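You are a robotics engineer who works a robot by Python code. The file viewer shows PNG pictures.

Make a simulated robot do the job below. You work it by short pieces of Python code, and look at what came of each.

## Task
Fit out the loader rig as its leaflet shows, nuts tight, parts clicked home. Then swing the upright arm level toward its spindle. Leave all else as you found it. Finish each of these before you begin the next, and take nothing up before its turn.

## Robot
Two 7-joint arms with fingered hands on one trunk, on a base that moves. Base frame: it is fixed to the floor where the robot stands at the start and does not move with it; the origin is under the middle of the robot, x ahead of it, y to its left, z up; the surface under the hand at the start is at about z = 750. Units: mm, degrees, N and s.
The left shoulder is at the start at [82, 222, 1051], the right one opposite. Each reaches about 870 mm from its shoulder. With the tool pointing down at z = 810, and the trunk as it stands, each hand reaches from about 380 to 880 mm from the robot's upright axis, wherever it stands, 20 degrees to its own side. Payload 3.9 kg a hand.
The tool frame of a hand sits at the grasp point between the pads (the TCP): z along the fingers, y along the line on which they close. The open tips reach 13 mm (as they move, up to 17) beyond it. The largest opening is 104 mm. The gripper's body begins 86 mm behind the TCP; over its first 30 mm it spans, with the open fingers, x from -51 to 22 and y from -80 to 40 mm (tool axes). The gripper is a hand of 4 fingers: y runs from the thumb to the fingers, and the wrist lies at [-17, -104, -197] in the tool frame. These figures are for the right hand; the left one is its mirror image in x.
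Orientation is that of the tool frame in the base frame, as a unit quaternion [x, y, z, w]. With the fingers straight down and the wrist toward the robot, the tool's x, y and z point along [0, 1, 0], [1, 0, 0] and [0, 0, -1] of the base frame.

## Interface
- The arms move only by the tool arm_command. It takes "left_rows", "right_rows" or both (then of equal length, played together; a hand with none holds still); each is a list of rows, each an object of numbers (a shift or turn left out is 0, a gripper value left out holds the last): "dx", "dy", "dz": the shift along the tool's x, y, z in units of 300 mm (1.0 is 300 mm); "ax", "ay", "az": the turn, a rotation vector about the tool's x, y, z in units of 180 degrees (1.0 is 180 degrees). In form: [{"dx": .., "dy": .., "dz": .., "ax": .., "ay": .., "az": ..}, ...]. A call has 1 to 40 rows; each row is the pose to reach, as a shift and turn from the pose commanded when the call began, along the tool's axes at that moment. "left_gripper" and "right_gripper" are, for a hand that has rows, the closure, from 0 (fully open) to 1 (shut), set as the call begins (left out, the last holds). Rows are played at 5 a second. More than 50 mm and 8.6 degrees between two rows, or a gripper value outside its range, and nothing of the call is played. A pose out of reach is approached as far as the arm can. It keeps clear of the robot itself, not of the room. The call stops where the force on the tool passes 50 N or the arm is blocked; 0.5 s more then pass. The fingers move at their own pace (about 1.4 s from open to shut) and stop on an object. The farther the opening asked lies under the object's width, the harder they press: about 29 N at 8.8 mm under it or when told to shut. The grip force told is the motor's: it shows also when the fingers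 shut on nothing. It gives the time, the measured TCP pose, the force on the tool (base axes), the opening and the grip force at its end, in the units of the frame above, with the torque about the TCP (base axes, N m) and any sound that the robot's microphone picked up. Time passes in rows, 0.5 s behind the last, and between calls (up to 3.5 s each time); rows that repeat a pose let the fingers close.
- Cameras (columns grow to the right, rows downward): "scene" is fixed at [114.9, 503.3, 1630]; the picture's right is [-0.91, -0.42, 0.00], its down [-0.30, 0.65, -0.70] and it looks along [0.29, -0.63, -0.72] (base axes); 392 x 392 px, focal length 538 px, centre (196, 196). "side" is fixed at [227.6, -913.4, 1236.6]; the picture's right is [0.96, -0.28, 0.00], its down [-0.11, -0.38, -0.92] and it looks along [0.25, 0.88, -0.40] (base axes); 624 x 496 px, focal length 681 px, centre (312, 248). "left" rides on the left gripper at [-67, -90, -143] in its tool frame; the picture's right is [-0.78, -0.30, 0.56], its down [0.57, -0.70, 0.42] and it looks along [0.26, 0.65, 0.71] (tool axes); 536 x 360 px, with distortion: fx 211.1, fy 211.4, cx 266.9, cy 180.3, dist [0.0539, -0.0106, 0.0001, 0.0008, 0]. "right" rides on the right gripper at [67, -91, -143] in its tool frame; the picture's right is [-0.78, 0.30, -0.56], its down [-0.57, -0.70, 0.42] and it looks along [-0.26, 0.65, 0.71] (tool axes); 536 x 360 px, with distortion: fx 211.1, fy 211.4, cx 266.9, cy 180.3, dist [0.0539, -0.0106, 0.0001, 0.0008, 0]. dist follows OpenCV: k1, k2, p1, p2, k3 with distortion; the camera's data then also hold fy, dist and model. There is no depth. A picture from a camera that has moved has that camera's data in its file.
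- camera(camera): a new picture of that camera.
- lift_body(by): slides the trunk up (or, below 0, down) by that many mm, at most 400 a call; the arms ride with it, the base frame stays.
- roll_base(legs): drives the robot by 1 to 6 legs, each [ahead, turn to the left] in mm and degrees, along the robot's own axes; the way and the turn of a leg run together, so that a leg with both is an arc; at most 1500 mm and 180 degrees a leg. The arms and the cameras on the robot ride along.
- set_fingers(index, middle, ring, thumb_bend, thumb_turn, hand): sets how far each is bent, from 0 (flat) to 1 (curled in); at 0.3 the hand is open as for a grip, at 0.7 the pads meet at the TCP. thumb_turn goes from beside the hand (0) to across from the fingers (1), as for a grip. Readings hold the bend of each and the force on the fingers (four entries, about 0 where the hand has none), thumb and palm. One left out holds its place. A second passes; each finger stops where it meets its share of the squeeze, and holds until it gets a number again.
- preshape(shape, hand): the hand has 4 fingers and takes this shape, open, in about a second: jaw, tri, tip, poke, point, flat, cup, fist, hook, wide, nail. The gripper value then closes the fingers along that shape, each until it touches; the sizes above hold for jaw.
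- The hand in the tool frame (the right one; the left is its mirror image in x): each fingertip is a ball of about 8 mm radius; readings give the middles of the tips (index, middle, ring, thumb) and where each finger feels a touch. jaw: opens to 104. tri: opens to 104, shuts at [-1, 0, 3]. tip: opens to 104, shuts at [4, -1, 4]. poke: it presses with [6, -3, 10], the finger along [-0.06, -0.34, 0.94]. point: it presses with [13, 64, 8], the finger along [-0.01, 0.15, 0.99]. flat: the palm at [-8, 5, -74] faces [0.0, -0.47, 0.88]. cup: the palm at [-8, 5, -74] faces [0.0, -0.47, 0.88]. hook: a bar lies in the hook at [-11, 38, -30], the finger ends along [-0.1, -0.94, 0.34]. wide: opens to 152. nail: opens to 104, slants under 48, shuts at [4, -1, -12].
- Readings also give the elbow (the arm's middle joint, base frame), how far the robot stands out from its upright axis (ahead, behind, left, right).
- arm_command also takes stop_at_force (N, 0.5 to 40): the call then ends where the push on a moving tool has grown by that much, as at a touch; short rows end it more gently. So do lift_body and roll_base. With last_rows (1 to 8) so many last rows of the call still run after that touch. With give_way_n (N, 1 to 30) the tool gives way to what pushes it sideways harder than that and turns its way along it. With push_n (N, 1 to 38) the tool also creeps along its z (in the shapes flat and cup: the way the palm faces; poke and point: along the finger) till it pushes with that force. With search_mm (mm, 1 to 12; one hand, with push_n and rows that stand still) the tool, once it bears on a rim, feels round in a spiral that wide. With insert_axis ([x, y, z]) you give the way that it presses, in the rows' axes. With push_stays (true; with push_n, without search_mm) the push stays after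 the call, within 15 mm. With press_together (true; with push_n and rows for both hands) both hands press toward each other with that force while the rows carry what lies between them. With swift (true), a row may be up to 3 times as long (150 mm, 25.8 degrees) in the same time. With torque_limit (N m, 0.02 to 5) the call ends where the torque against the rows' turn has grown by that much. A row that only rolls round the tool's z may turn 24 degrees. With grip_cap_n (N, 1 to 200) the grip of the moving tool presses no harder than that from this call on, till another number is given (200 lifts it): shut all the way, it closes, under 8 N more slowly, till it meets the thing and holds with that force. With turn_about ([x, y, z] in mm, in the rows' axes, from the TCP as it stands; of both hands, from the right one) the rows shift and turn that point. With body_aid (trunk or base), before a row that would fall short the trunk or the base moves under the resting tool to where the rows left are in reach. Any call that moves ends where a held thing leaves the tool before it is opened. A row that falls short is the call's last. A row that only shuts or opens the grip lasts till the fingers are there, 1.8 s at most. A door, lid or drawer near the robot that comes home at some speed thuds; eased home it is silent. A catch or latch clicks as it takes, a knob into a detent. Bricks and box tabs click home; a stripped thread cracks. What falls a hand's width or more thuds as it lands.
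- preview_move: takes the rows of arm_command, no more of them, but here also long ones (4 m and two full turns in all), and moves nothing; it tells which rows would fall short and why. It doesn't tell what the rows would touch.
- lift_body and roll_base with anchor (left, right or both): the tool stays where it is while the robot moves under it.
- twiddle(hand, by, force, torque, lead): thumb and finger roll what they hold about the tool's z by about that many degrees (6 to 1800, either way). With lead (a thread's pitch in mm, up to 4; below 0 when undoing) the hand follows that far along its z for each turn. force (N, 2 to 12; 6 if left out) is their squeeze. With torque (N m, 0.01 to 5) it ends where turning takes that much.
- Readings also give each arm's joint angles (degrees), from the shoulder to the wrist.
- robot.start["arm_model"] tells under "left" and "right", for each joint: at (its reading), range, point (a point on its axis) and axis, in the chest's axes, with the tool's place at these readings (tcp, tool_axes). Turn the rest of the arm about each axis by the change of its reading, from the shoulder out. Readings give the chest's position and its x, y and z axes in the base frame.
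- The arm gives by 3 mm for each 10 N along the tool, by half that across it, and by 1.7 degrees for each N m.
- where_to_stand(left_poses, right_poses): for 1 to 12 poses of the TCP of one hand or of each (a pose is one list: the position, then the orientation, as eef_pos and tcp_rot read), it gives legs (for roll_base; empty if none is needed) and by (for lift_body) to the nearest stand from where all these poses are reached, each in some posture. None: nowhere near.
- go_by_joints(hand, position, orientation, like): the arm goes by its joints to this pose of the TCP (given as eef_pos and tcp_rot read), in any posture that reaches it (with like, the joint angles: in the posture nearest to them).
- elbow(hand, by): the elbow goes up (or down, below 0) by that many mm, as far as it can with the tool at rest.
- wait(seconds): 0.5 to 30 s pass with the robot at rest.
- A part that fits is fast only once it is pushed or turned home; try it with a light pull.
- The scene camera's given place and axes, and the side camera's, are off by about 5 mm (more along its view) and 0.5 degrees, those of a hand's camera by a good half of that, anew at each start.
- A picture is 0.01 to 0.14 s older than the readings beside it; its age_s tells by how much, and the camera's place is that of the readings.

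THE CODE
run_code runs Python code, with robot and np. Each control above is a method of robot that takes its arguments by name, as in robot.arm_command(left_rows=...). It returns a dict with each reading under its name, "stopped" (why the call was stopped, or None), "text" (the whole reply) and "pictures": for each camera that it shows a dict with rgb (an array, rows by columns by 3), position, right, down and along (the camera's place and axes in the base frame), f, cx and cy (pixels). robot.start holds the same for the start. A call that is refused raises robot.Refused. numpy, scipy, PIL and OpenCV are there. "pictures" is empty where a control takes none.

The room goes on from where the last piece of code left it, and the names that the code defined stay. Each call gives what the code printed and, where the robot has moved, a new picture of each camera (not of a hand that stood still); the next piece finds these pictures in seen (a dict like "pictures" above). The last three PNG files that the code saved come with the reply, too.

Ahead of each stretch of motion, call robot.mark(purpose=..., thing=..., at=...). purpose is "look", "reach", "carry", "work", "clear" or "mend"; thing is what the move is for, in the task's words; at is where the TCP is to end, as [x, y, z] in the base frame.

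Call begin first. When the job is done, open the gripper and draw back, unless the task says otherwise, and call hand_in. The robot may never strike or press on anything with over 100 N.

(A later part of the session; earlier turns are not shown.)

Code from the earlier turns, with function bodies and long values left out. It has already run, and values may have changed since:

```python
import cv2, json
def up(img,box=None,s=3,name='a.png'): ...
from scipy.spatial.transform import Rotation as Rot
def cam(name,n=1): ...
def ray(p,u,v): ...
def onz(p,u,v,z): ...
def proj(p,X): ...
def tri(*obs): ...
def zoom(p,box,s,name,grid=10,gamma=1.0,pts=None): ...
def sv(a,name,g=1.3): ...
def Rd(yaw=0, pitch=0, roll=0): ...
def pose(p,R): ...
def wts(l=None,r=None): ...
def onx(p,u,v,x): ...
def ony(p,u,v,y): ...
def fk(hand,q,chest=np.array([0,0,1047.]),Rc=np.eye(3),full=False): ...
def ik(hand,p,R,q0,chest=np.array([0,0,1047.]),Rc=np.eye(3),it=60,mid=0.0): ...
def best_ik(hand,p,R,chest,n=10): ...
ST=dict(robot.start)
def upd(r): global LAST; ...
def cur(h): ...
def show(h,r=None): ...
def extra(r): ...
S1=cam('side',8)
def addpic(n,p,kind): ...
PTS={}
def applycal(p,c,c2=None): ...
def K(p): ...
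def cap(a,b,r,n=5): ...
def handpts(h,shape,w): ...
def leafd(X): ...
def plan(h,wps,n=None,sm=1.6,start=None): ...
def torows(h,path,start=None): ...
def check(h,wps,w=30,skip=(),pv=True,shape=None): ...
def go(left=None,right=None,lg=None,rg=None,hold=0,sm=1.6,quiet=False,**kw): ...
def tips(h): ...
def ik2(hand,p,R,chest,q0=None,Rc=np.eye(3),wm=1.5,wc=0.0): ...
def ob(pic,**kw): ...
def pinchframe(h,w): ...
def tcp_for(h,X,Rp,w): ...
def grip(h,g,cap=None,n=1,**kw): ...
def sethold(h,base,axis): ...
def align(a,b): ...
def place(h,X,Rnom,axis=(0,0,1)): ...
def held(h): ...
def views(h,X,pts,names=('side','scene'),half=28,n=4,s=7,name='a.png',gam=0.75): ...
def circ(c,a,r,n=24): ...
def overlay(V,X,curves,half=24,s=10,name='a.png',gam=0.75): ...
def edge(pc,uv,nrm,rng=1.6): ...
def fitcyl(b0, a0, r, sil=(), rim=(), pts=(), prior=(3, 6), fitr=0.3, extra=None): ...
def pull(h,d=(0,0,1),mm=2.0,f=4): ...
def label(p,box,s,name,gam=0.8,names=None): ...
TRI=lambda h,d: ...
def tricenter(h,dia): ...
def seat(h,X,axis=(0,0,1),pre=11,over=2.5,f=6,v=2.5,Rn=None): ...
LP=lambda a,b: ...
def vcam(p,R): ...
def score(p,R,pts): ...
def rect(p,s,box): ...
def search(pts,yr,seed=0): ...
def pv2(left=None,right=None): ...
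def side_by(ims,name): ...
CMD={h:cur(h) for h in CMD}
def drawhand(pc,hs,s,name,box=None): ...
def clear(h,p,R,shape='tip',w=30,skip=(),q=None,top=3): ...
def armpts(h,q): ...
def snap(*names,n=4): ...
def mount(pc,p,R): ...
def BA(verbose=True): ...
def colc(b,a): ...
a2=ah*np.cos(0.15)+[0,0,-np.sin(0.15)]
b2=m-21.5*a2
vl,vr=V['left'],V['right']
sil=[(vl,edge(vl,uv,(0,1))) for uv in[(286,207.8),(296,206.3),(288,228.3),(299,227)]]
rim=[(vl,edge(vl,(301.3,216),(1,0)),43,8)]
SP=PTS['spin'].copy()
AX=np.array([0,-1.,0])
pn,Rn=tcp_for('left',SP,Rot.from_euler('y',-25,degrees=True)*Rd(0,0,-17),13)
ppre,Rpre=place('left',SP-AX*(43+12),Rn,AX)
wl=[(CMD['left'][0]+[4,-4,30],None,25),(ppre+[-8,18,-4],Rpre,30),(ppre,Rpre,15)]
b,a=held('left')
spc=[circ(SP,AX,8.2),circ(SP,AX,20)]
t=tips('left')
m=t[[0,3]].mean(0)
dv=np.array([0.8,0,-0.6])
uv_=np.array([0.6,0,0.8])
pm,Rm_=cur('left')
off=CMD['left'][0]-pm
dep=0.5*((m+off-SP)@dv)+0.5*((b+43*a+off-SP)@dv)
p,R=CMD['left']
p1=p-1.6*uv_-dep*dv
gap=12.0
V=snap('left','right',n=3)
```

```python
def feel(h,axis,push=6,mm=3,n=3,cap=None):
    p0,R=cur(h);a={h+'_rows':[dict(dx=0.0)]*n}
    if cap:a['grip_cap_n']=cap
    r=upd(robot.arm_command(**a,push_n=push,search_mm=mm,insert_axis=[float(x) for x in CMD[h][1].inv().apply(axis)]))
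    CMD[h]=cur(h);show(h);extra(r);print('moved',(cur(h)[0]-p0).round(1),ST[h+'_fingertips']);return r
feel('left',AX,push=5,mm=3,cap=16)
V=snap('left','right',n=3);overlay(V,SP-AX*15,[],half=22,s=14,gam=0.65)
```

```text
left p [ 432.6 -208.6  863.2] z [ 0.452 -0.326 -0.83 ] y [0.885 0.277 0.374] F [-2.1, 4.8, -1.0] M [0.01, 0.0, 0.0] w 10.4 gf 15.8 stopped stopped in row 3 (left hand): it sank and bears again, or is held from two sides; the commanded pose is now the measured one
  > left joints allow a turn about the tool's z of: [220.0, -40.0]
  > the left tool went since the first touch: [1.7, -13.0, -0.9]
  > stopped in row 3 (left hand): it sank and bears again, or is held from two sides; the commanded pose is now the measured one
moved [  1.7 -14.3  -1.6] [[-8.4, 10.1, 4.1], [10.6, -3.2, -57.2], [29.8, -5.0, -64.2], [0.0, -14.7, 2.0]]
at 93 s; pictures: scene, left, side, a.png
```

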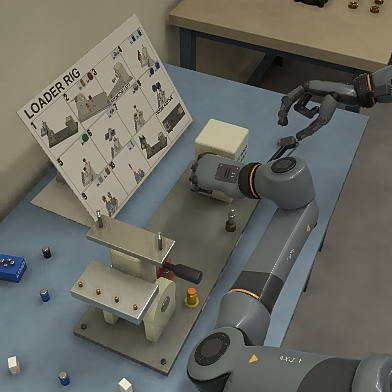

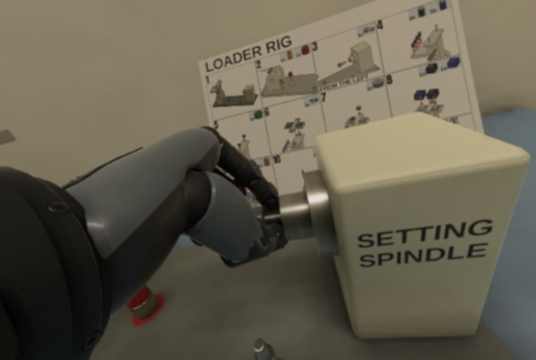

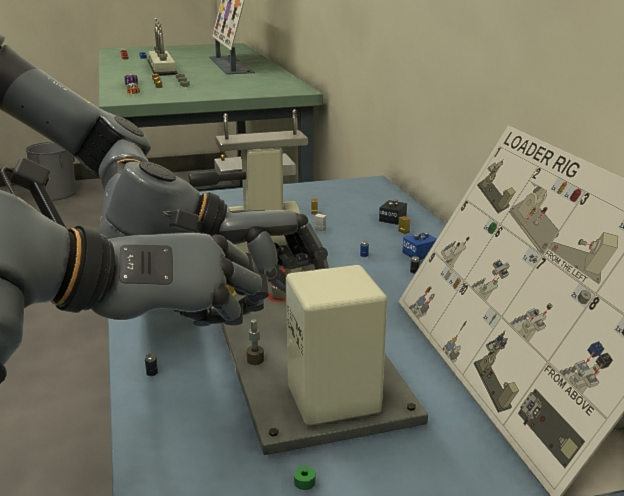

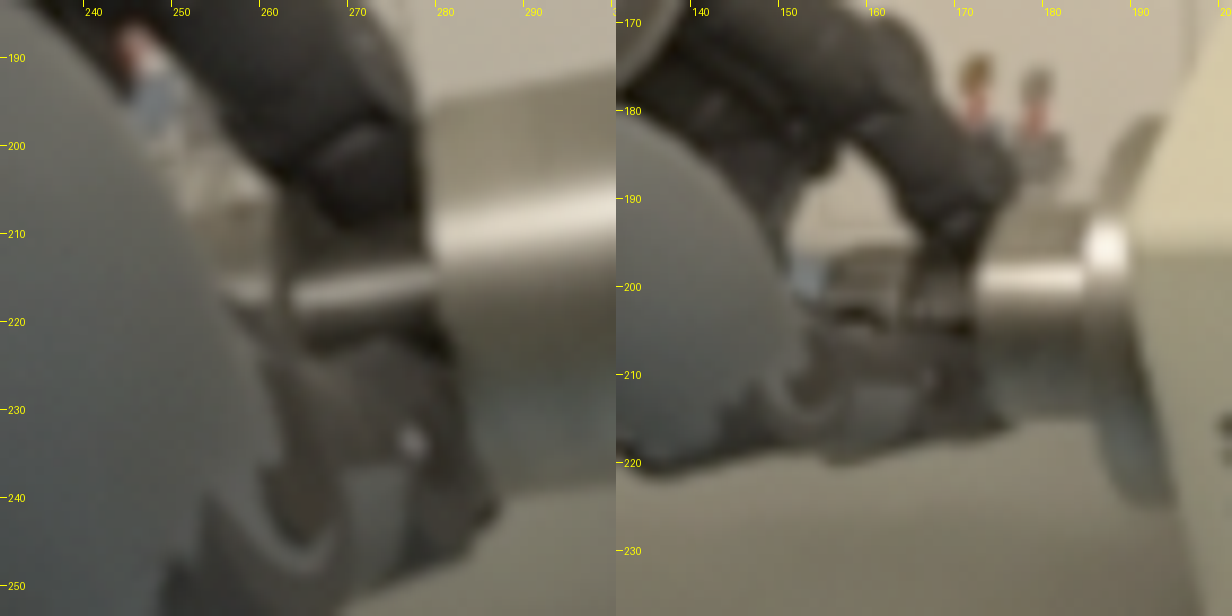

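```python
p,R=CMD['left'];t=tips('left');m=t[[0,3]].mean(0);print(m-SP)
grip('left',0.66,n=1)
pH_=CMD['left'][0]-AX*18+[-0.3,0,0]
go(left=[(pH_,None,10)],sm=0.8,hold=1)
V=snap('left',n=3);t=tips('left');print(t[[0,3]].mean(0)-SP);bb=SP-AX*(43-14)
overlay(V,SP-AX*20,colc(bb,AX)+[t[[0,3]]],half=22,s=16,gam=0.65)
```

```text
[ 2.32233875  6.58535543 -2.28345792]
left p [ 432.6 -208.4  863.1] z [ 0.452 -0.329 -0.829] y [0.886 0.275 0.374] F [-0.4, -0.5, -0.2] M [-0.01, 0.02, -0.04] w 36.0 gf 0.1 stopped None
   tips [[-9.5, 25.4, 3.5], [10.5, -3.1, -45.5], [29.9, -7.2, -53.7], [-0.3, -27.4, 3.1]] ff [0.0, 0.0, 0.0, 0.0, 0.3, 0.0]
  > left joints allow a turn about the tool's z of: [230.0, -40.0]
left p [ 432.9 -190.4  863.3] z [ 0.452 -0.329 -0.829] y [0.886 0.275 0.374] F [0.2, 0.3, -0.1] M [-0.04, -0.03, 0.01] w 34.4 gf 0.1 stopped None
   err [0.6 0.2 0.1] [-0.12 -0.05 -0.19] q [52.8, 9.2, -78.4, 94.5, -12.0, -86.7, 116.4]
  > left joints allow a turn about the tool's z of: [240.0, -50.0]
[ 4.2318487  24.74853621 -1.45318001]
at 97 s; pictures: scene, left, side, a.png
```

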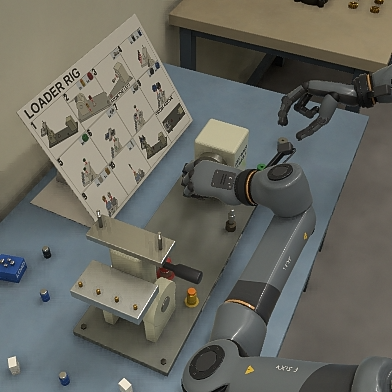

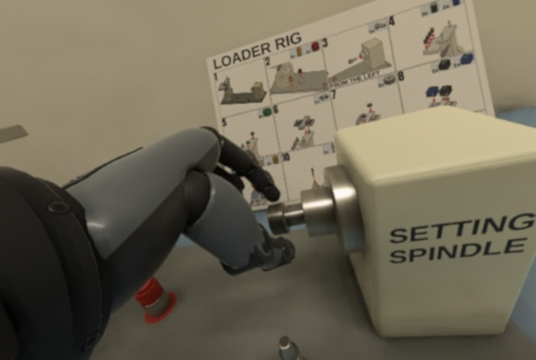

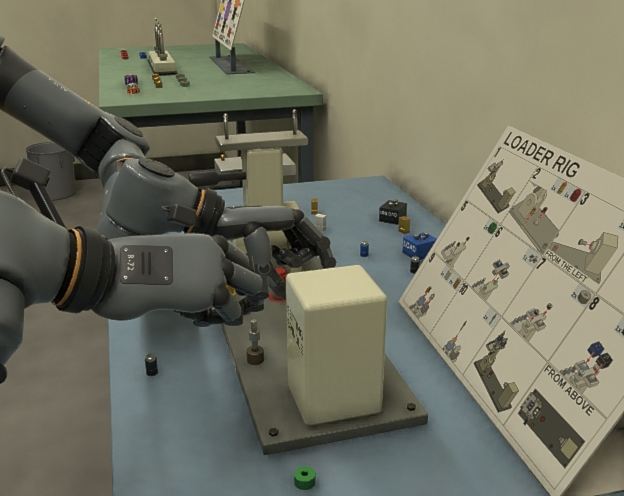

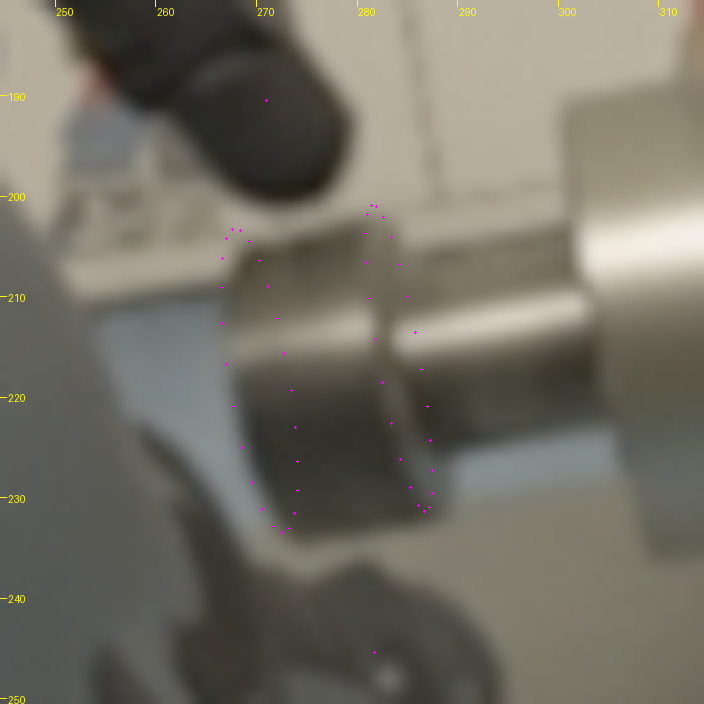

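```python
go(left=[(CMD['left'][0]+[-1,-0.5,0.2],None,3)],sm=0.5,quiet=True)
grip('left',1.0,12,n=3)
p,R=CMD['left']
robot.mark(purpose='work',thing='press the collet home',at=[float(x) for x in p+AX*17])
go(left=[(p+AX*21,R,2.5)],stop_at_force=8,sm=1.0)
print('advance',(cur('left')[0]-p).round(1),ST['left_fingertips'],ST['left_finger forces'])
V=snap('left','right',n=3);overlay(V,SP-AX*8,[],half=22,s=14,gam=0.65)
```

```text
> left joints allow a turn about the tool's z of: [240.0, -50.0]
left p [ 431.4 -191.4  863.8] z [ 0.452 -0.326 -0.83 ] y [0.886 0.275 0.374] F [0.7, 0.0, 0.8] M [-0.06, 0.0, 0.01] w 19.7 gf 11.9 stopped None
   tips [[-8.3, 16.1, 3.4], [10.8, -2.8, -51.8], [30.1, -7.3, -59.4], [1.3, -18.5, 3.3]] ff [12.0, 0.0, 0.1, 0.0, 11.8, 0.0]
  > left joints allow a turn about the tool's z of: [240.0, -50.0]
left p [ 431.3 -209.   864.5] z [ 0.452 -0.326 -0.83 ] y [0.885 0.277 0.374] F [-1.9, 6.7, 2.6] M [-0.01, 0.05, -0.03] w 19.1 gf 12.4 stopped None
   err [-0.1  3.1  0.9] [0.08 0.03 0.12] q [53.9, 5.4, -78.3, 90.5, -11.7, -86.9, 116.4]
  > left joints allow a turn about the tool's z of: [220.0, -40.0]
advance [ -0.1 -17.9   0.9] [[-8.3, 16.1, 3.4], [11.1, -1.6, -57.4], [29.8, -5.0, -63.8], [1.9, -18.4, 3.1]] [12.5, 0.2, 0.0, 0.1, 15.2, 0.0]
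at 101 s; pictures: scene, left, side, a.png
```

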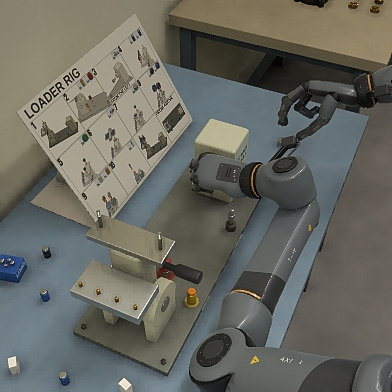

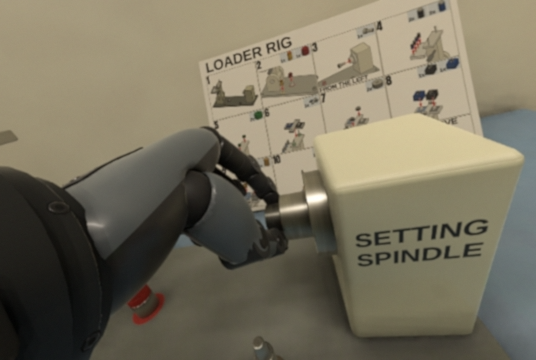

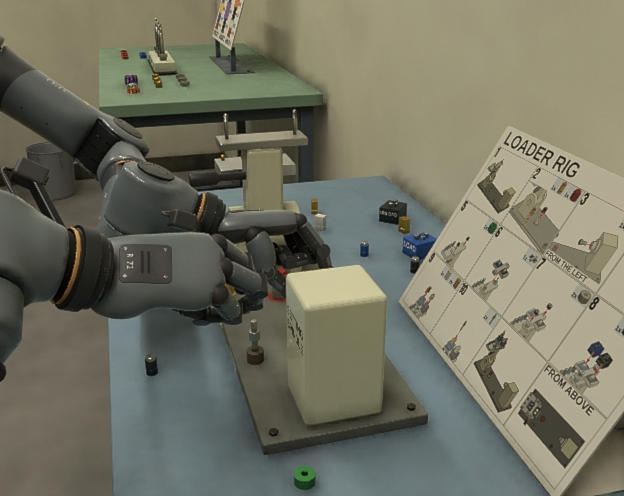

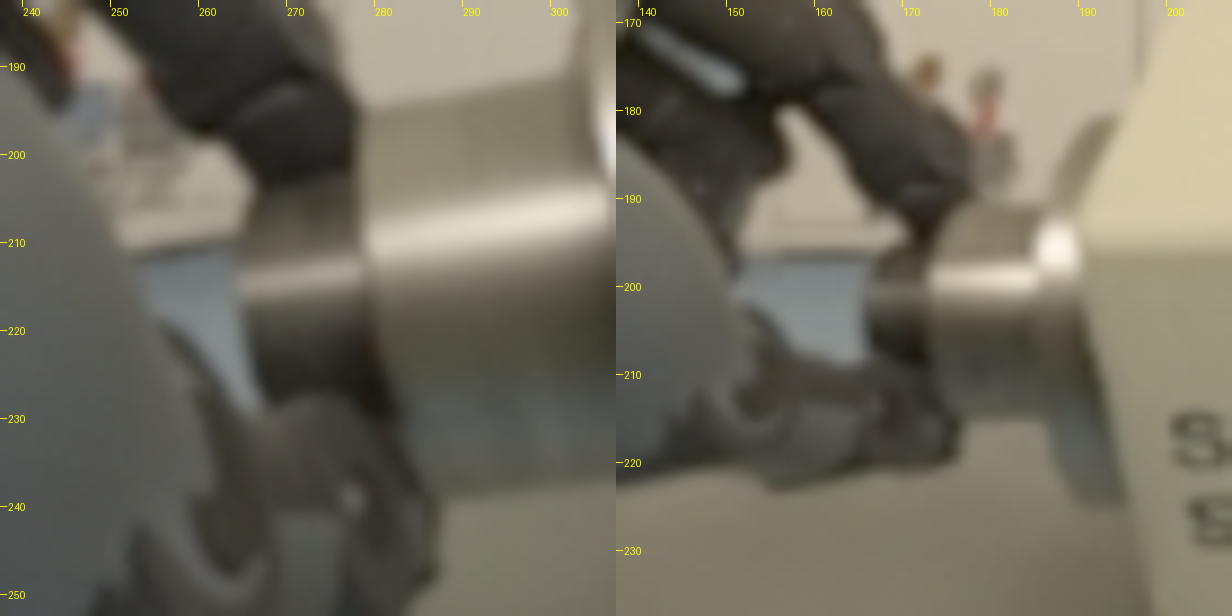

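```python
p,R=CMD['left']
go(left=[(p+AX*4.5,R,1.5)],stop_at_force=10,sm=0.6,hold=1)
print(ST['left_fingertips'],ST['left_finger forces']);print([l for l in LAST['text'].split('\n') if 'touch' in l])
V=snap('left','right',n=3);overlay(V,SP-AX*8,[],half=16,s=19,gam=0.6)
```

```text
left p [ 431.5 -209.9  865.3] z [ 0.453 -0.323 -0.831] y [0.885 0.279 0.374] F [-5.0, 15.3, 2.7] M [0.05, 0.06, -0.04] w 19.5 gf 11.4 stopped None
   err [0.2 5.5 1.3] [0.16 0.07 0.26] q [54.0, 4.7, -78.2, 89.7, -11.6, -87.0, 116.3]
  > left joints allow a turn about the tool's z of: [220.0, -40.0]
[[-8.3, 16.1, 3.4], [11.1, -1.6, -57.4], [29.8, -4.0, -64.1], [3.4, -18.5, 3.4]] [15.7, 0.0, 0.1, 0.1, 20.6, 0.0]
['left_touch: [[-7.9, 12.4, 3.4], -, -, [0.5, -14.5, 2.7]]']
at 103 s; pictures: scene, side, a.png
```

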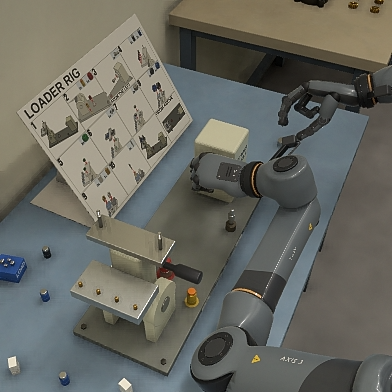

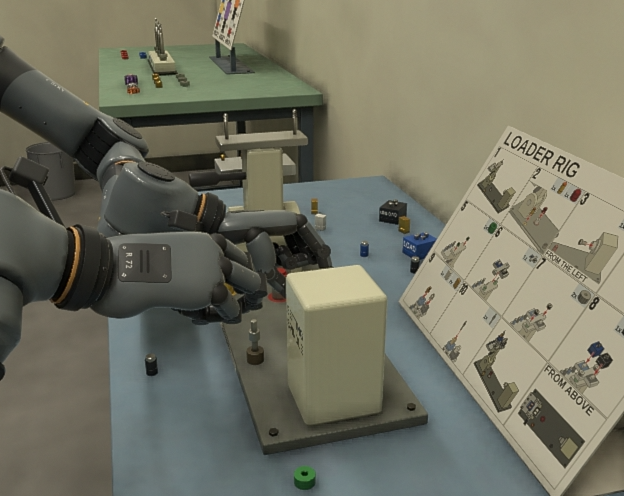

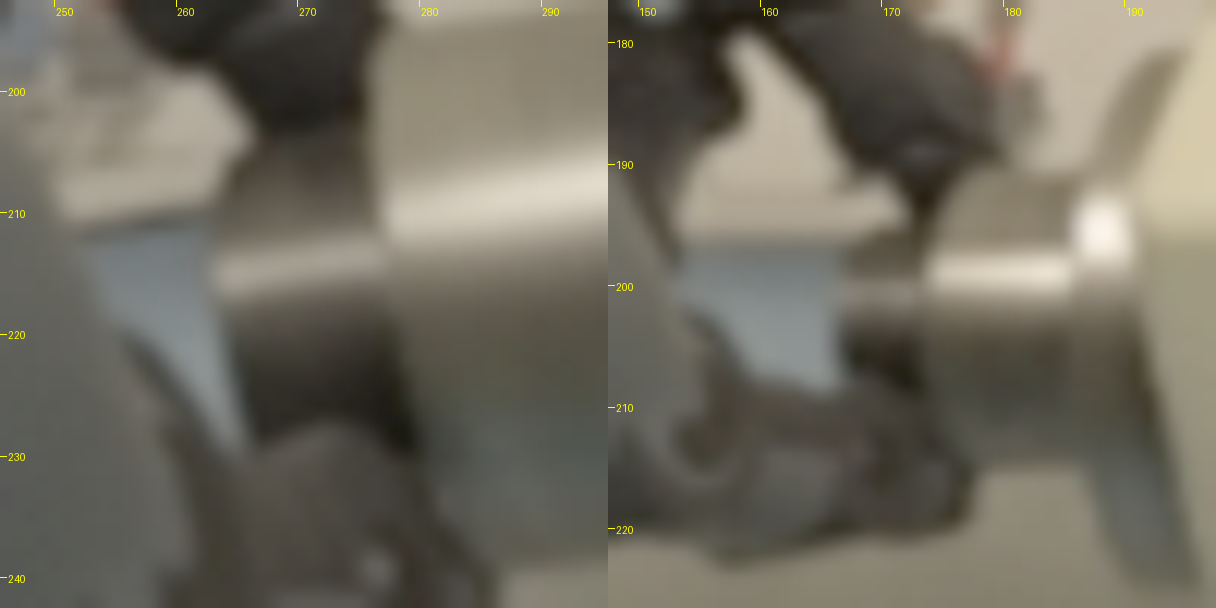

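```python
print(LAST['text'][-700:])
S2=dict(cam('side',4),kind='side');C4=dict(cam('scene',4),kind='scene')
def shift(a,b,box):
    A=a['f32'][box[1]:box[3],box[0]:box[2]].mean(2).astype(np.float32);B=b['f32'][box[1]:box[3],box[0]:box[2]].mean(2).astype(np.float32)
    w=np.eye(2,3,dtype=np.float32);cc,w=cv2.findTransformECC(A,B,w,cv2.MOTION_TRANSLATION,(3,100,1e-6),None,1);return w[:,2].round(2),round(cc,3)
print('rig shift px',shift(S1,S2,(255,400,435,460)))
p,R=cur('left');CMD['left']=(p,R)
robot.mark(purpose='work',thing='light pull on the collet',at=[float(x) for x in p-AX*3])
r=upd(robot.arm_command(left_rows=torows('left',[(p-AX*d,R) for d in(3,6,8,9,10,10)])));CMD['left']=cur('left');show('left');extra(r)
V=snap('left','right',n=3);overlay(V,SP-AX*8,[],half=16,s=19,gam=0.6)
```

```text
ht_moment: [0.03, 0.0, 0.0]
right_gripper_width: 28.4
right_grip_force: 0.1
right_shape: tri
right_bend: [0.59, 0.59, 0.95, 0.59, 1.0]
right_finger forces: [0.0, 0.1, 0.1, 0.0, 0.1, 0.0]
right_fingertips: [[8.8, 21.4, 4.0], [-11.3, 22.8, 3.6], [-30.0, -7.8, -54.1], [0.3, -23.2, 3.3]]
right_joint angles: [-37.9, 32.7, 40.4, 129.0, -93.9, 52.1, -172.6]
right_elbow: [-193.0, -380.7, 930.6]
left joints allow a turn about the tool's z of: [220.0, -40.0]
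trunk travel left (down, up): [-569.0, 371.0]
robot x, y, heading: [-100.6, 0.4, 0.0]
stands out: [560.0, 235.0, 291.0, 538.0]
chest position: [-100.4, 2.3, 1116.7]
chest axes: [[1.0, 0.001, 0.0008], [-0.001, 1.0, -0.0023], [-0.0008, 0.0023, 1.0]]
rig shift px (array([-0.07, -0.04], dtype=float32), 0.934)
left p [ 432.3 -208.1  863.6] z [ 0.449 -0.328 -0.831] y [0.888 0.27  0.373] F [-2.1, 1.7, -0.6] M [0.06, 0.02, -0.12] w 19.6 gf 11.7 stopped None
  > left joints allow a turn about the tool's z of: [230.0, -40.0]
at 104 s; pictures: scene, left, side, a.png
```

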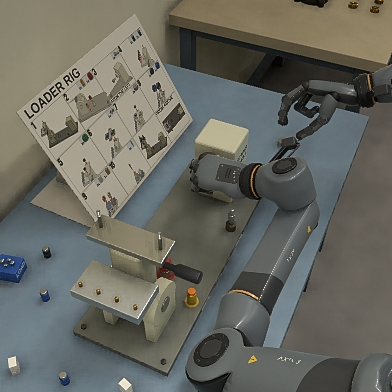

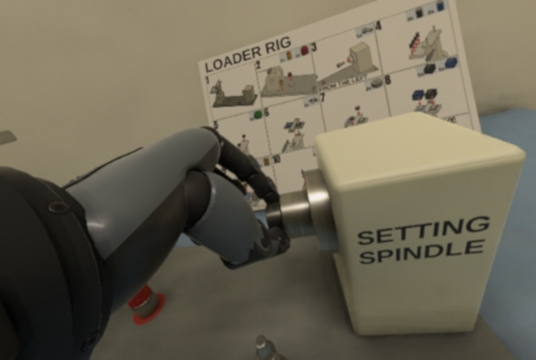

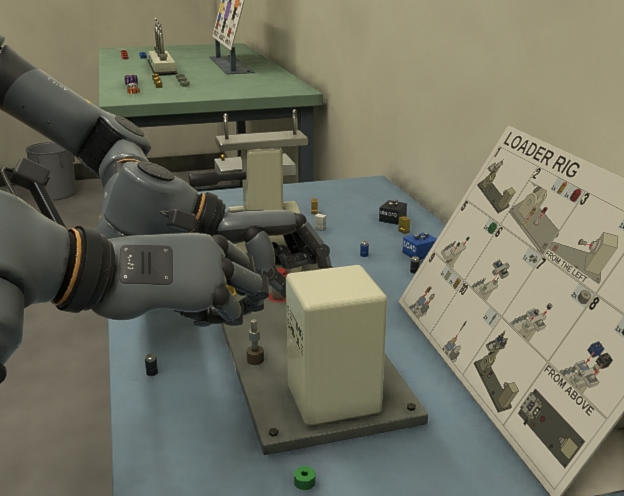

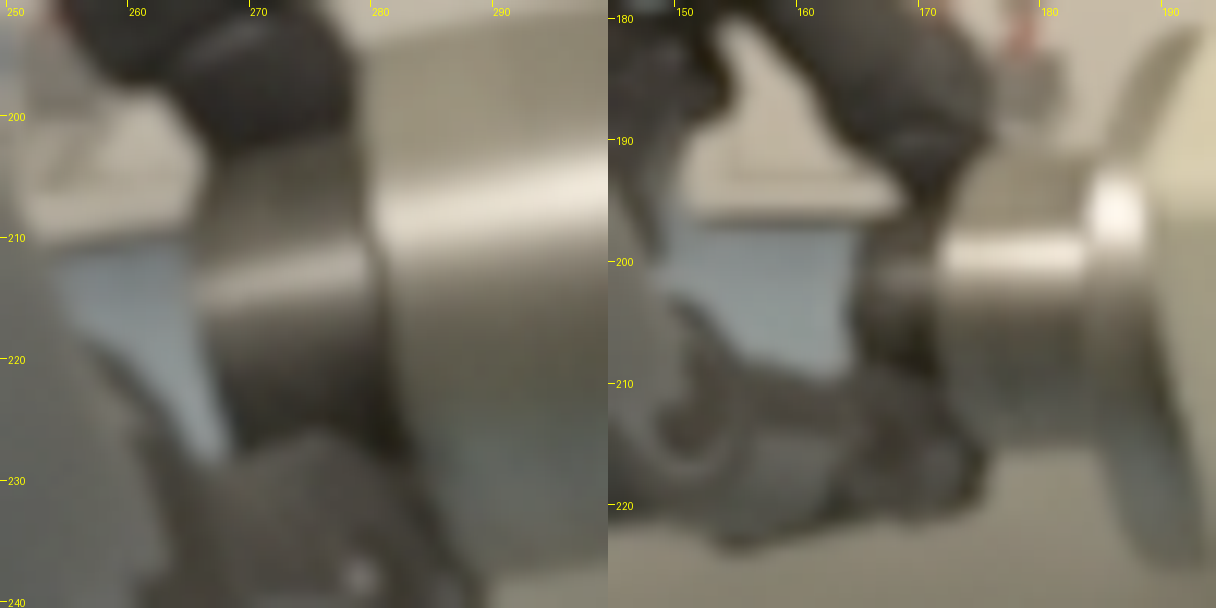

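```python
p,R=cur('left');CMD['left']=(p,R)
r=upd(robot.arm_command(left_rows=torows('left',[(p-AX*d,R) for d in(1.5,3,4.5,5.5,5.5,5.5)])));CMD['left']=cur('left');show('left');extra(r)
V=snap('left',n=3);overlay(V,SP-AX*8,[],half=16,s=19,gam=0.6)
```

```text
left p [ 431.3 -201.2  863.8] z [ 0.451 -0.33  -0.829] y [0.887 0.271 0.375] F [-2.4, -2.0, 0.0] M [0.06, 0.01, -0.05] w 20.3 gf 12.1 stopped None
  > left joints allow a turn about the tool's z of: [230.0, -40.0]
at 105 s; pictures: scene, left, side, a.png
```

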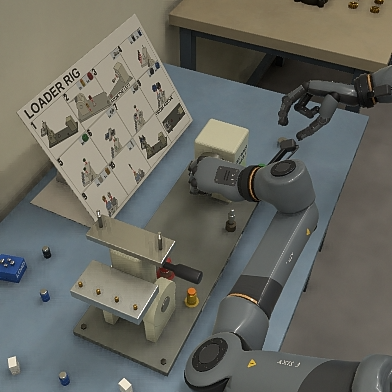

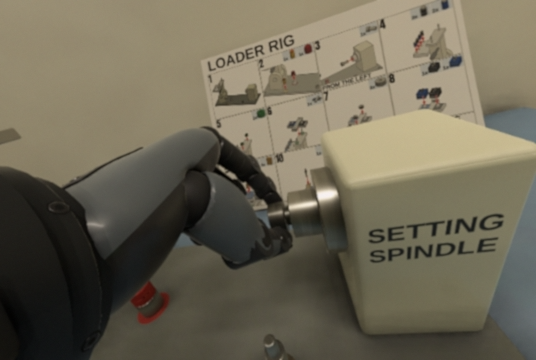

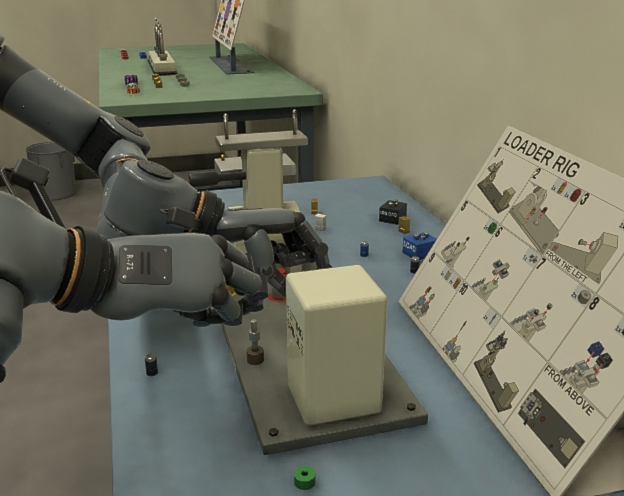

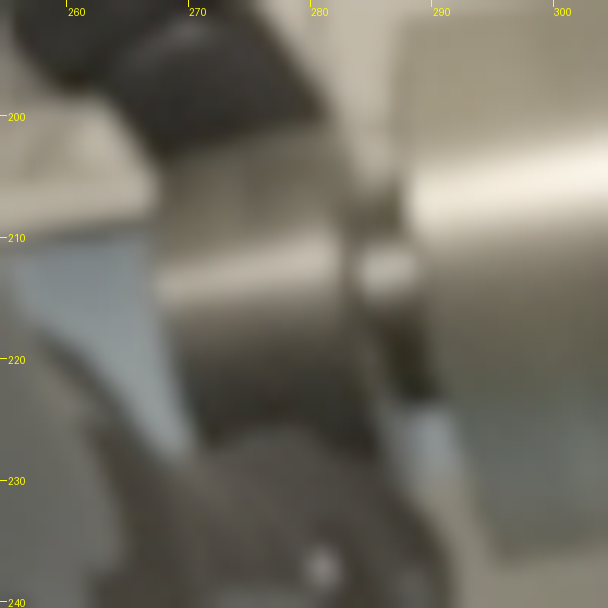

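```python
BORE=SP+[1.2,0,-1.0]
robot.mark(purpose='mend',thing='collet, pressed home on its face',at=[432,-195,866])
grip('left',0.66,n=1)
RPp=Rot.from_euler('y',-25,degrees=True)*Rd(0,0,-45)
pp,Rp_=tcp_for('left',BORE-AX*(17+8+10),RPp,1)
p,R=CMD['left']
wl=[(p-AX*14,None,12),(pp,Rp_,15)]
check('left',wl+[(pp+AX*15,Rp_)],w=1,pv=False)
go(left=wl)
grip('left',1.0,15,n=1)
t=tips('left');print(t[[0,3]]-BORE)
p,R=CMD['left']
go(left=[(p+AX*8,R,5),(p+AX*30,R,2.5)],stop_at_force=18,sm=1.0)
print((cur('left')[0]-p).round(1),ST['left_fingertips'],ST['left_finger forces'],ST.get('left_touch'))
V=snap('left','right',n=3);overlay(V,SP-AX*8,[],half=20,s=15,gam=0.6)
```

```text
left p [ 430.9 -201.7  864.4] z [ 0.45 -0.33 -0.83] y [0.887 0.274 0.371] F [0.2, -0.3, -0.5] M [0.02, 0.04, 0.01] w 34.4 gf 0.2 stopped None
   tips [[-9.3, 24.7, 4.3], [11.4, -4.0, -46.7], [30.3, -6.7, -55.3], [-0.4, -26.7, 3.0]] ff [0.0, 0.0, 0.0, 0.0, 0.0, 0.0]
  > left joints allow a turn about the tool's z of: [230.0, -40.0]
left 7 rows; q end [ 31.  10. -66.  98. -28. -60. 123.] err 0.0 min margin 29 [(9.9, 'nose', 0, [-7, 8, 4]), (30.9, 'flange', 0, [-7, 8, 4]), (34.8, 'handle', 0, [999, 999, 13]), (47.5, 'head', 6, [0, -8, 2])]
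left p [ 430.3 -180.   862.6] z [ 0.372 -0.702 -0.608] y [0.927 0.32  0.198] F [-0.2, 0.5, -0.2] M [-0.01, 0.03, 0.0] w 34.3 gf 0.1 stopped None
   err [-0.4  0.4  0.2] [0.18 0.2  0.17] q [41.9, 20.2, -74.8, 101.8, -21.5, -63.7, 135.2]
  > left joints allow a turn about the tool's z of: [70.0, -70.0]
left p [ 430.4 -180.1  862.6] z [ 0.373 -0.699 -0.61 ] y [0.926 0.323 0.196] F [0.2, -0.3, 0.5] M [0.01, 0.03, 0.0] w 0.0 gf 15.0 stopped None
   tips [[-6.8, 3.5, 3.7], [11.2, -4.1, -47.8], [29.5, -7.3, -55.3], [1.7, -4.0, 2.3]] ff [0.0, 0.1, 0.0, 0.0, 0.0, 0.0]
  > left joints allow a turn about the tool's z of: [70.0, -70.0]
[[ 4.15412765 34.71769117  3.4169827 ]
 [-3.82181401 38.69895709 -3.72401697]]
left p [ 432.  -193.8  863.1] z [ 0.383 -0.696 -0.607] y [0.922 0.331 0.201] F [0.3, 4.6, 0.6] M [-0.02, -0.02, 0.04] w 0.0 gf 15.1 stopped stopped in row 10 (left hand): the force on the tool changed by as much as was asked; the commanded pose now lies on the row's line, as far along as the tool got
   err [ 1.5 16.5  0.6] [ 0.18 -0.07  0.84] q [42.8, 17.2, -75.1, 99.0, -21.6, -64.7, 135.4]
  > left joints allow a turn about the tool's z of: [80.0, -70.0]
  > stopped in row 10 (left hand): the force on the tool changed by as much as was asked; the commanded pose now lies on the row's line, as far along as the tool got
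[  1.5 -13.5   0.6] [[-6.8, 3.2, 3.9], [10.3, -2.9, -54.7], [30.1, -5.5, -61.9], [2.0, -3.7, 1.8]] [0.0, 0.0, 0.0, 0.0, 0.2, 0.0] [[-6.3, 12.1, 3.8], None, None, [-3.2, -13.3, 2.8]]
at 113 s; pictures: scene, left, side, a.png
```

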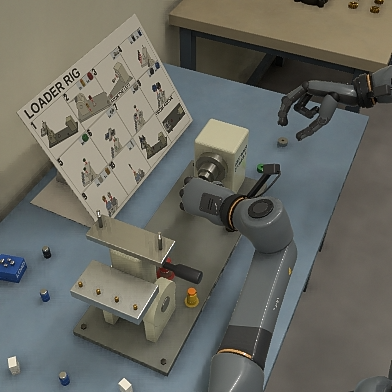

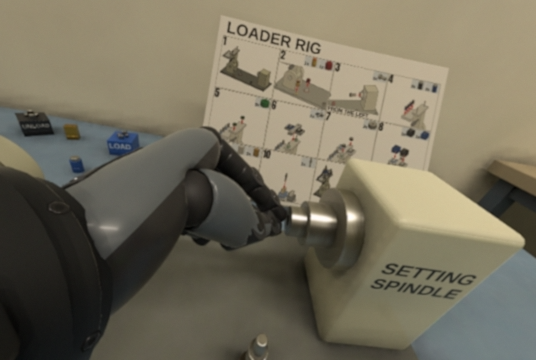

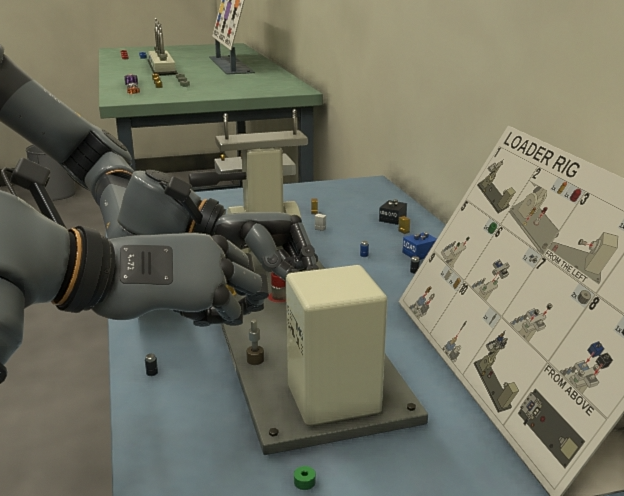

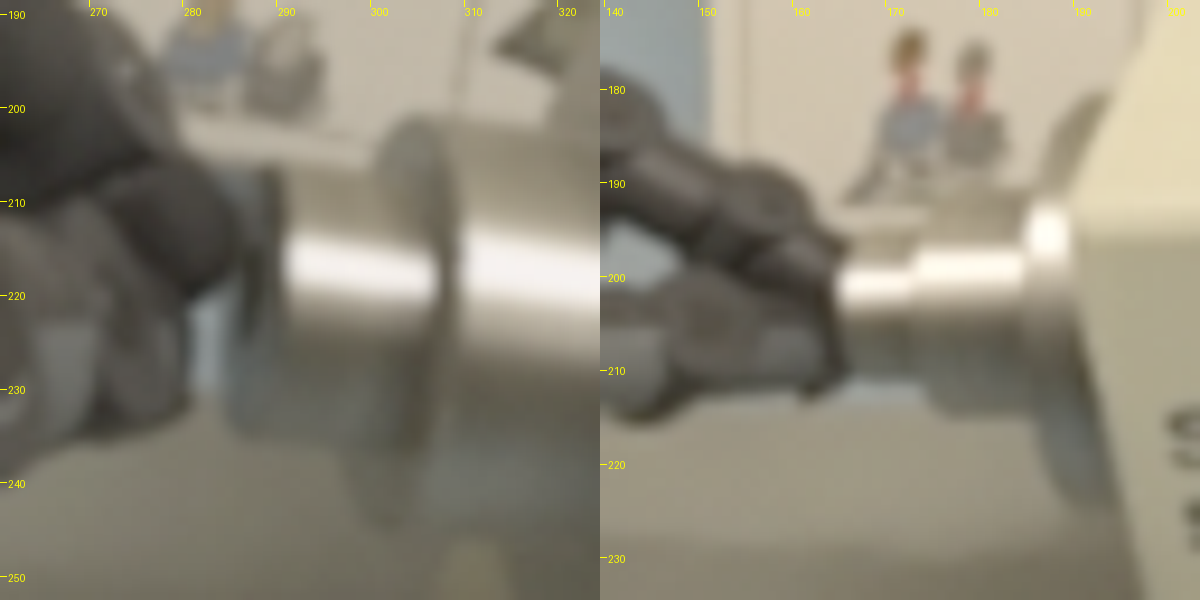

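```python
p,R=CMD['left']
go(left=[(p+AX*22,R,2.0)],stop_at_force=27,sm=0.6)
print((cur('left')[0]-p).round(1),ST['left_fingertips'],ST['left_finger forces'])
V=snap('left','right',n=3);overlay(V,SP-AX*8,[],half=20,s=15,gam=0.6)
```

```text
left p [ 433.4 -193.7  860.5] z [ 0.395 -0.684 -0.613] y [0.916 0.348 0.202] F [0.1, 6.6, 0.7] M [-0.01, 0.0, 0.11] w 0.0 gf 15.2 stopped stopped in row 10 (left hand): the force on the tool changed by as much as was asked; the commanded pose now lies on the row's line, as far along as the tool got
   err [ 1.4 22.1 -2.6] [0.39 0.1  1.13] q [42.4, 16.1, -74.5, 98.1, -22.0, -65.5, 134.7]
  > left joints allow a turn about the tool's z of: [80.0, -60.0]
  > stopped in row 10 (left hand): the force on the tool changed by as much as was asked; the commanded pose now lies on the row's line, as far along as the tool got
[ 1.4  0.1 -2.6] [[-7.7, 2.5, 3.8], [10.6, -3.5, -56.3], [29.9, -4.3, -62.4], [3.8, -2.2, 2.2]] [0.0, 0.0, 0.0, 0.1, 0.0, 0.0]
at 117 s; pictures: scene, side, a.png
```

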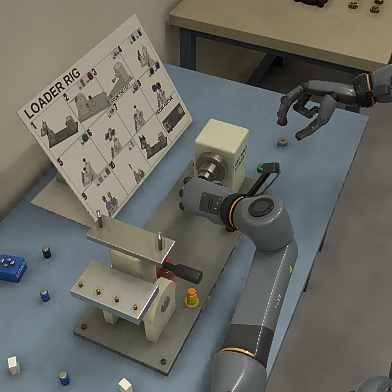

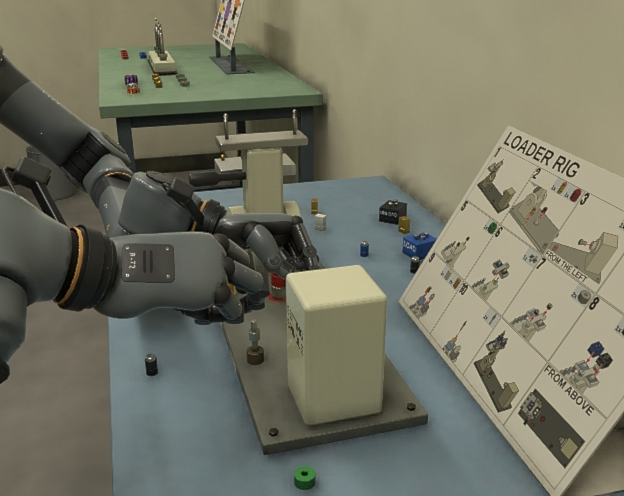

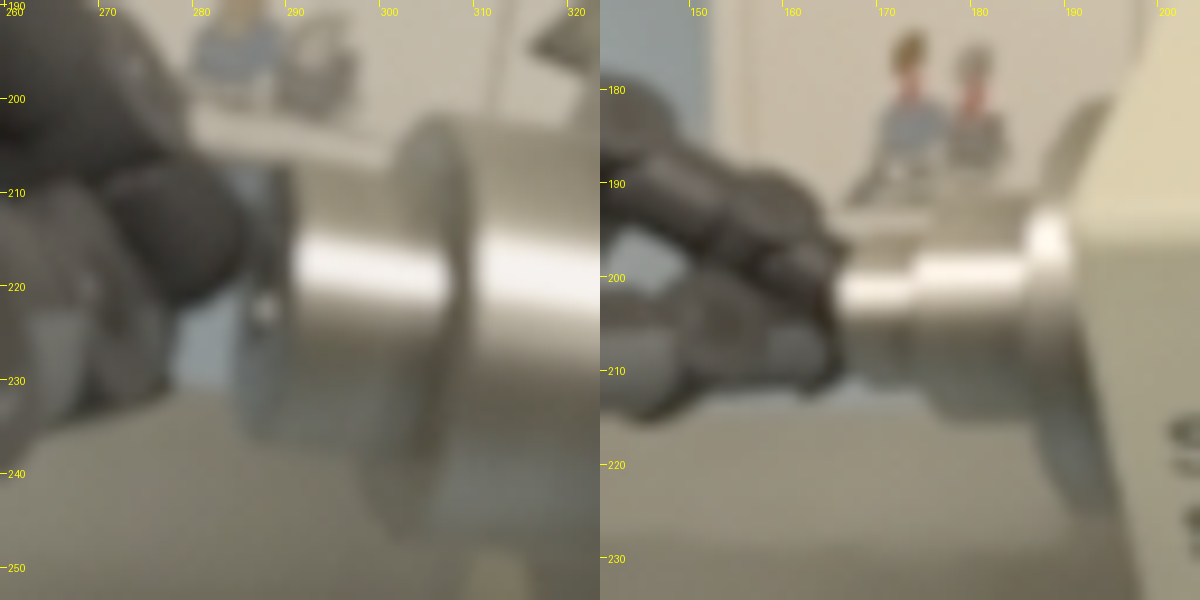

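```python
V=snap('left','right','scene',n=8)
bb=SP-AX*12
cv_=[circ(bb,AX,12.7,40),circ(SP,AX,12.7,40),circ(SP,AX,19.5,60)]
overlay({n:V[n] for n in('left','right')},SP-AX*5,cv_,half=18,s=21,gam=0.6)
overlay({n:V[n] for n in('left','scene')},SP-AX*5,[],half=18,s=21,gam=0.6,name='b.png')
```

```text
at 117 s; pictures: a.png, b.png
```

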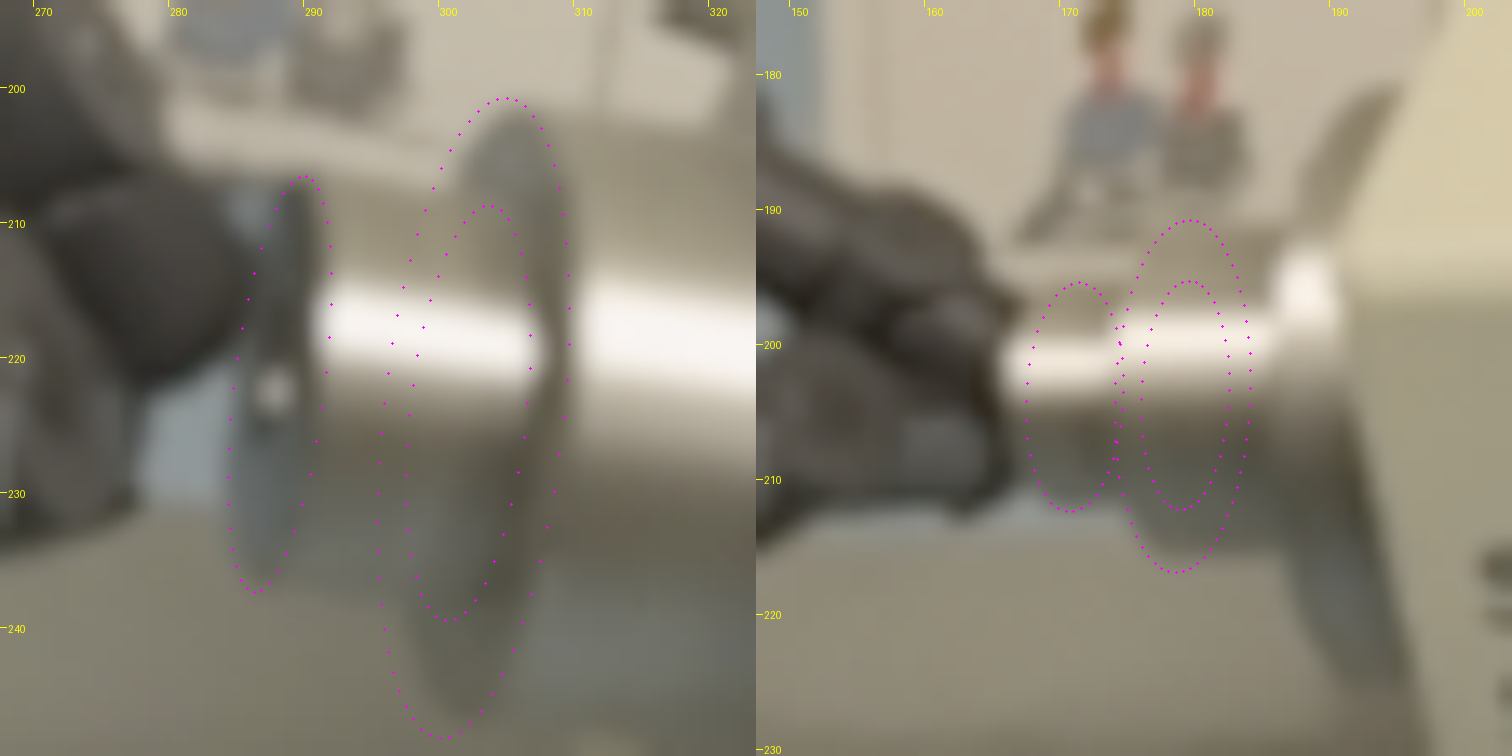

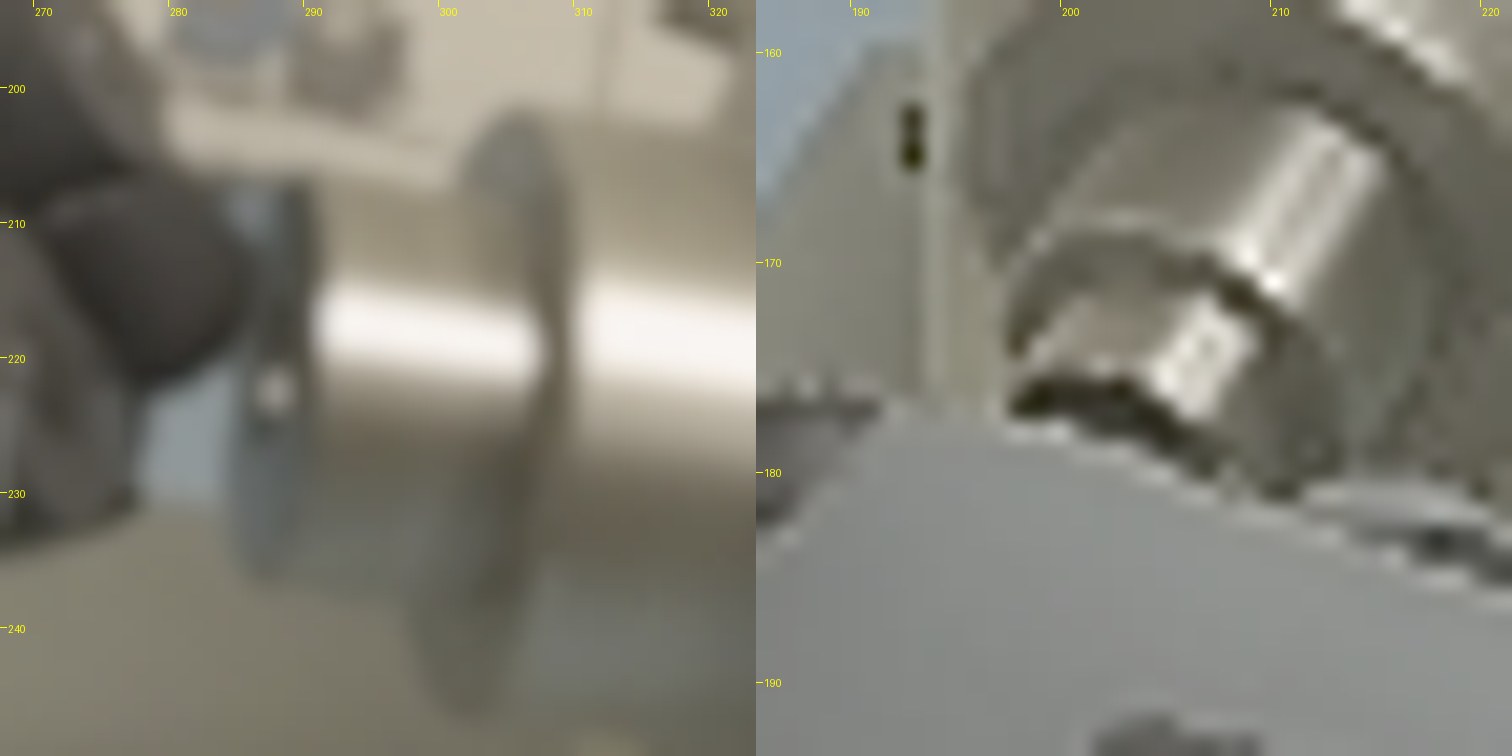

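```python
p,R=CMD['left']
robot.mark(purpose='work',thing='light pull on the collet',at=[431,-206,864])
RPq=Rot.from_euler('y',-25,degrees=True)*Rd(0,0,-22)
pq,Rq=tcp_for('left',SP+[0.8,0,-0.8]-AX*8.8,RPq,21)
go(left=[(p-AX*9,R,6)],sm=0.6,quiet=True)
go(left=[(pq-AX*14,Rq,10),(pq-AX*14,Rq),(pq,Rq,5)],lg=0.64,hold=1)
t=tips('left');print((t[[0,3]]-SP).round(1))
grip('left',1.0,12,n=3)
p,R=CMD['left']
go(left=[(p-AX*6,R,1.5)],sm=0.6,hold=2)
V=snap('left',n=3);overlay(V,SP-AX*8,[],half=16,s=19,gam=0.6)
```

```text
> left joints allow a turn about the tool's z of: [80.0, -60.0]
left p [ 428.7 -208.   864.9] z [ 0.429 -0.38  -0.82 ] y [0.903 0.206 0.377] F [0.0, 0.4, -0.4] M [0.0, -0.03, 0.03] w 38.2 gf 0.1 stopped None
   err [-1.4 -1.4  0.2] [-0.34 -0.1  -0.06] q [53.0, 8.9, -78.4, 93.8, -12.4, -81.4, 115.1]
  > left joints allow a turn about the tool's z of: [240.0, -40.0]
[[ 23.3   8.7  10.4]
 [-25.2   5.7 -12.1]]
left p [ 429.1 -207.9  865. ] z [ 0.43  -0.378 -0.82 ] y [0.903 0.206 0.378] F [1.3, 0.1, 1.1] M [-0.04, -0.04, 0.02] w 20.0 gf 4.9 stopped None
   tips [[-8.1, 17.5, 3.7], [10.9, -3.3, -50.5], [30.0, -7.1, -56.8], [0.4, -18.8, 3.2]] ff [7.6, 0.0, 0.0, 0.1, 6.4, 0.1]
  > left joints allow a turn about the tool's z of: [240.0, -40.0]
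left p [ 430.1 -204.6  865.4] z [ 0.429 -0.38  -0.82 ] y [0.903 0.206 0.377] F [1.1, -1.6, 0.8] M [0.02, -0.01, 0.04] w 20.9 gf 5.8 stopped None
   err [ 0.6 -3.5  0.6] [-0.2  -0.06 -0.03] q [52.5, 9.8, -78.3, 94.9, -12.6, -81.4, 114.9]
  > left joints allow a turn about the tool's z of: [240.0, -50.0]
at 124 s; pictures: scene, left, side, a.png
```

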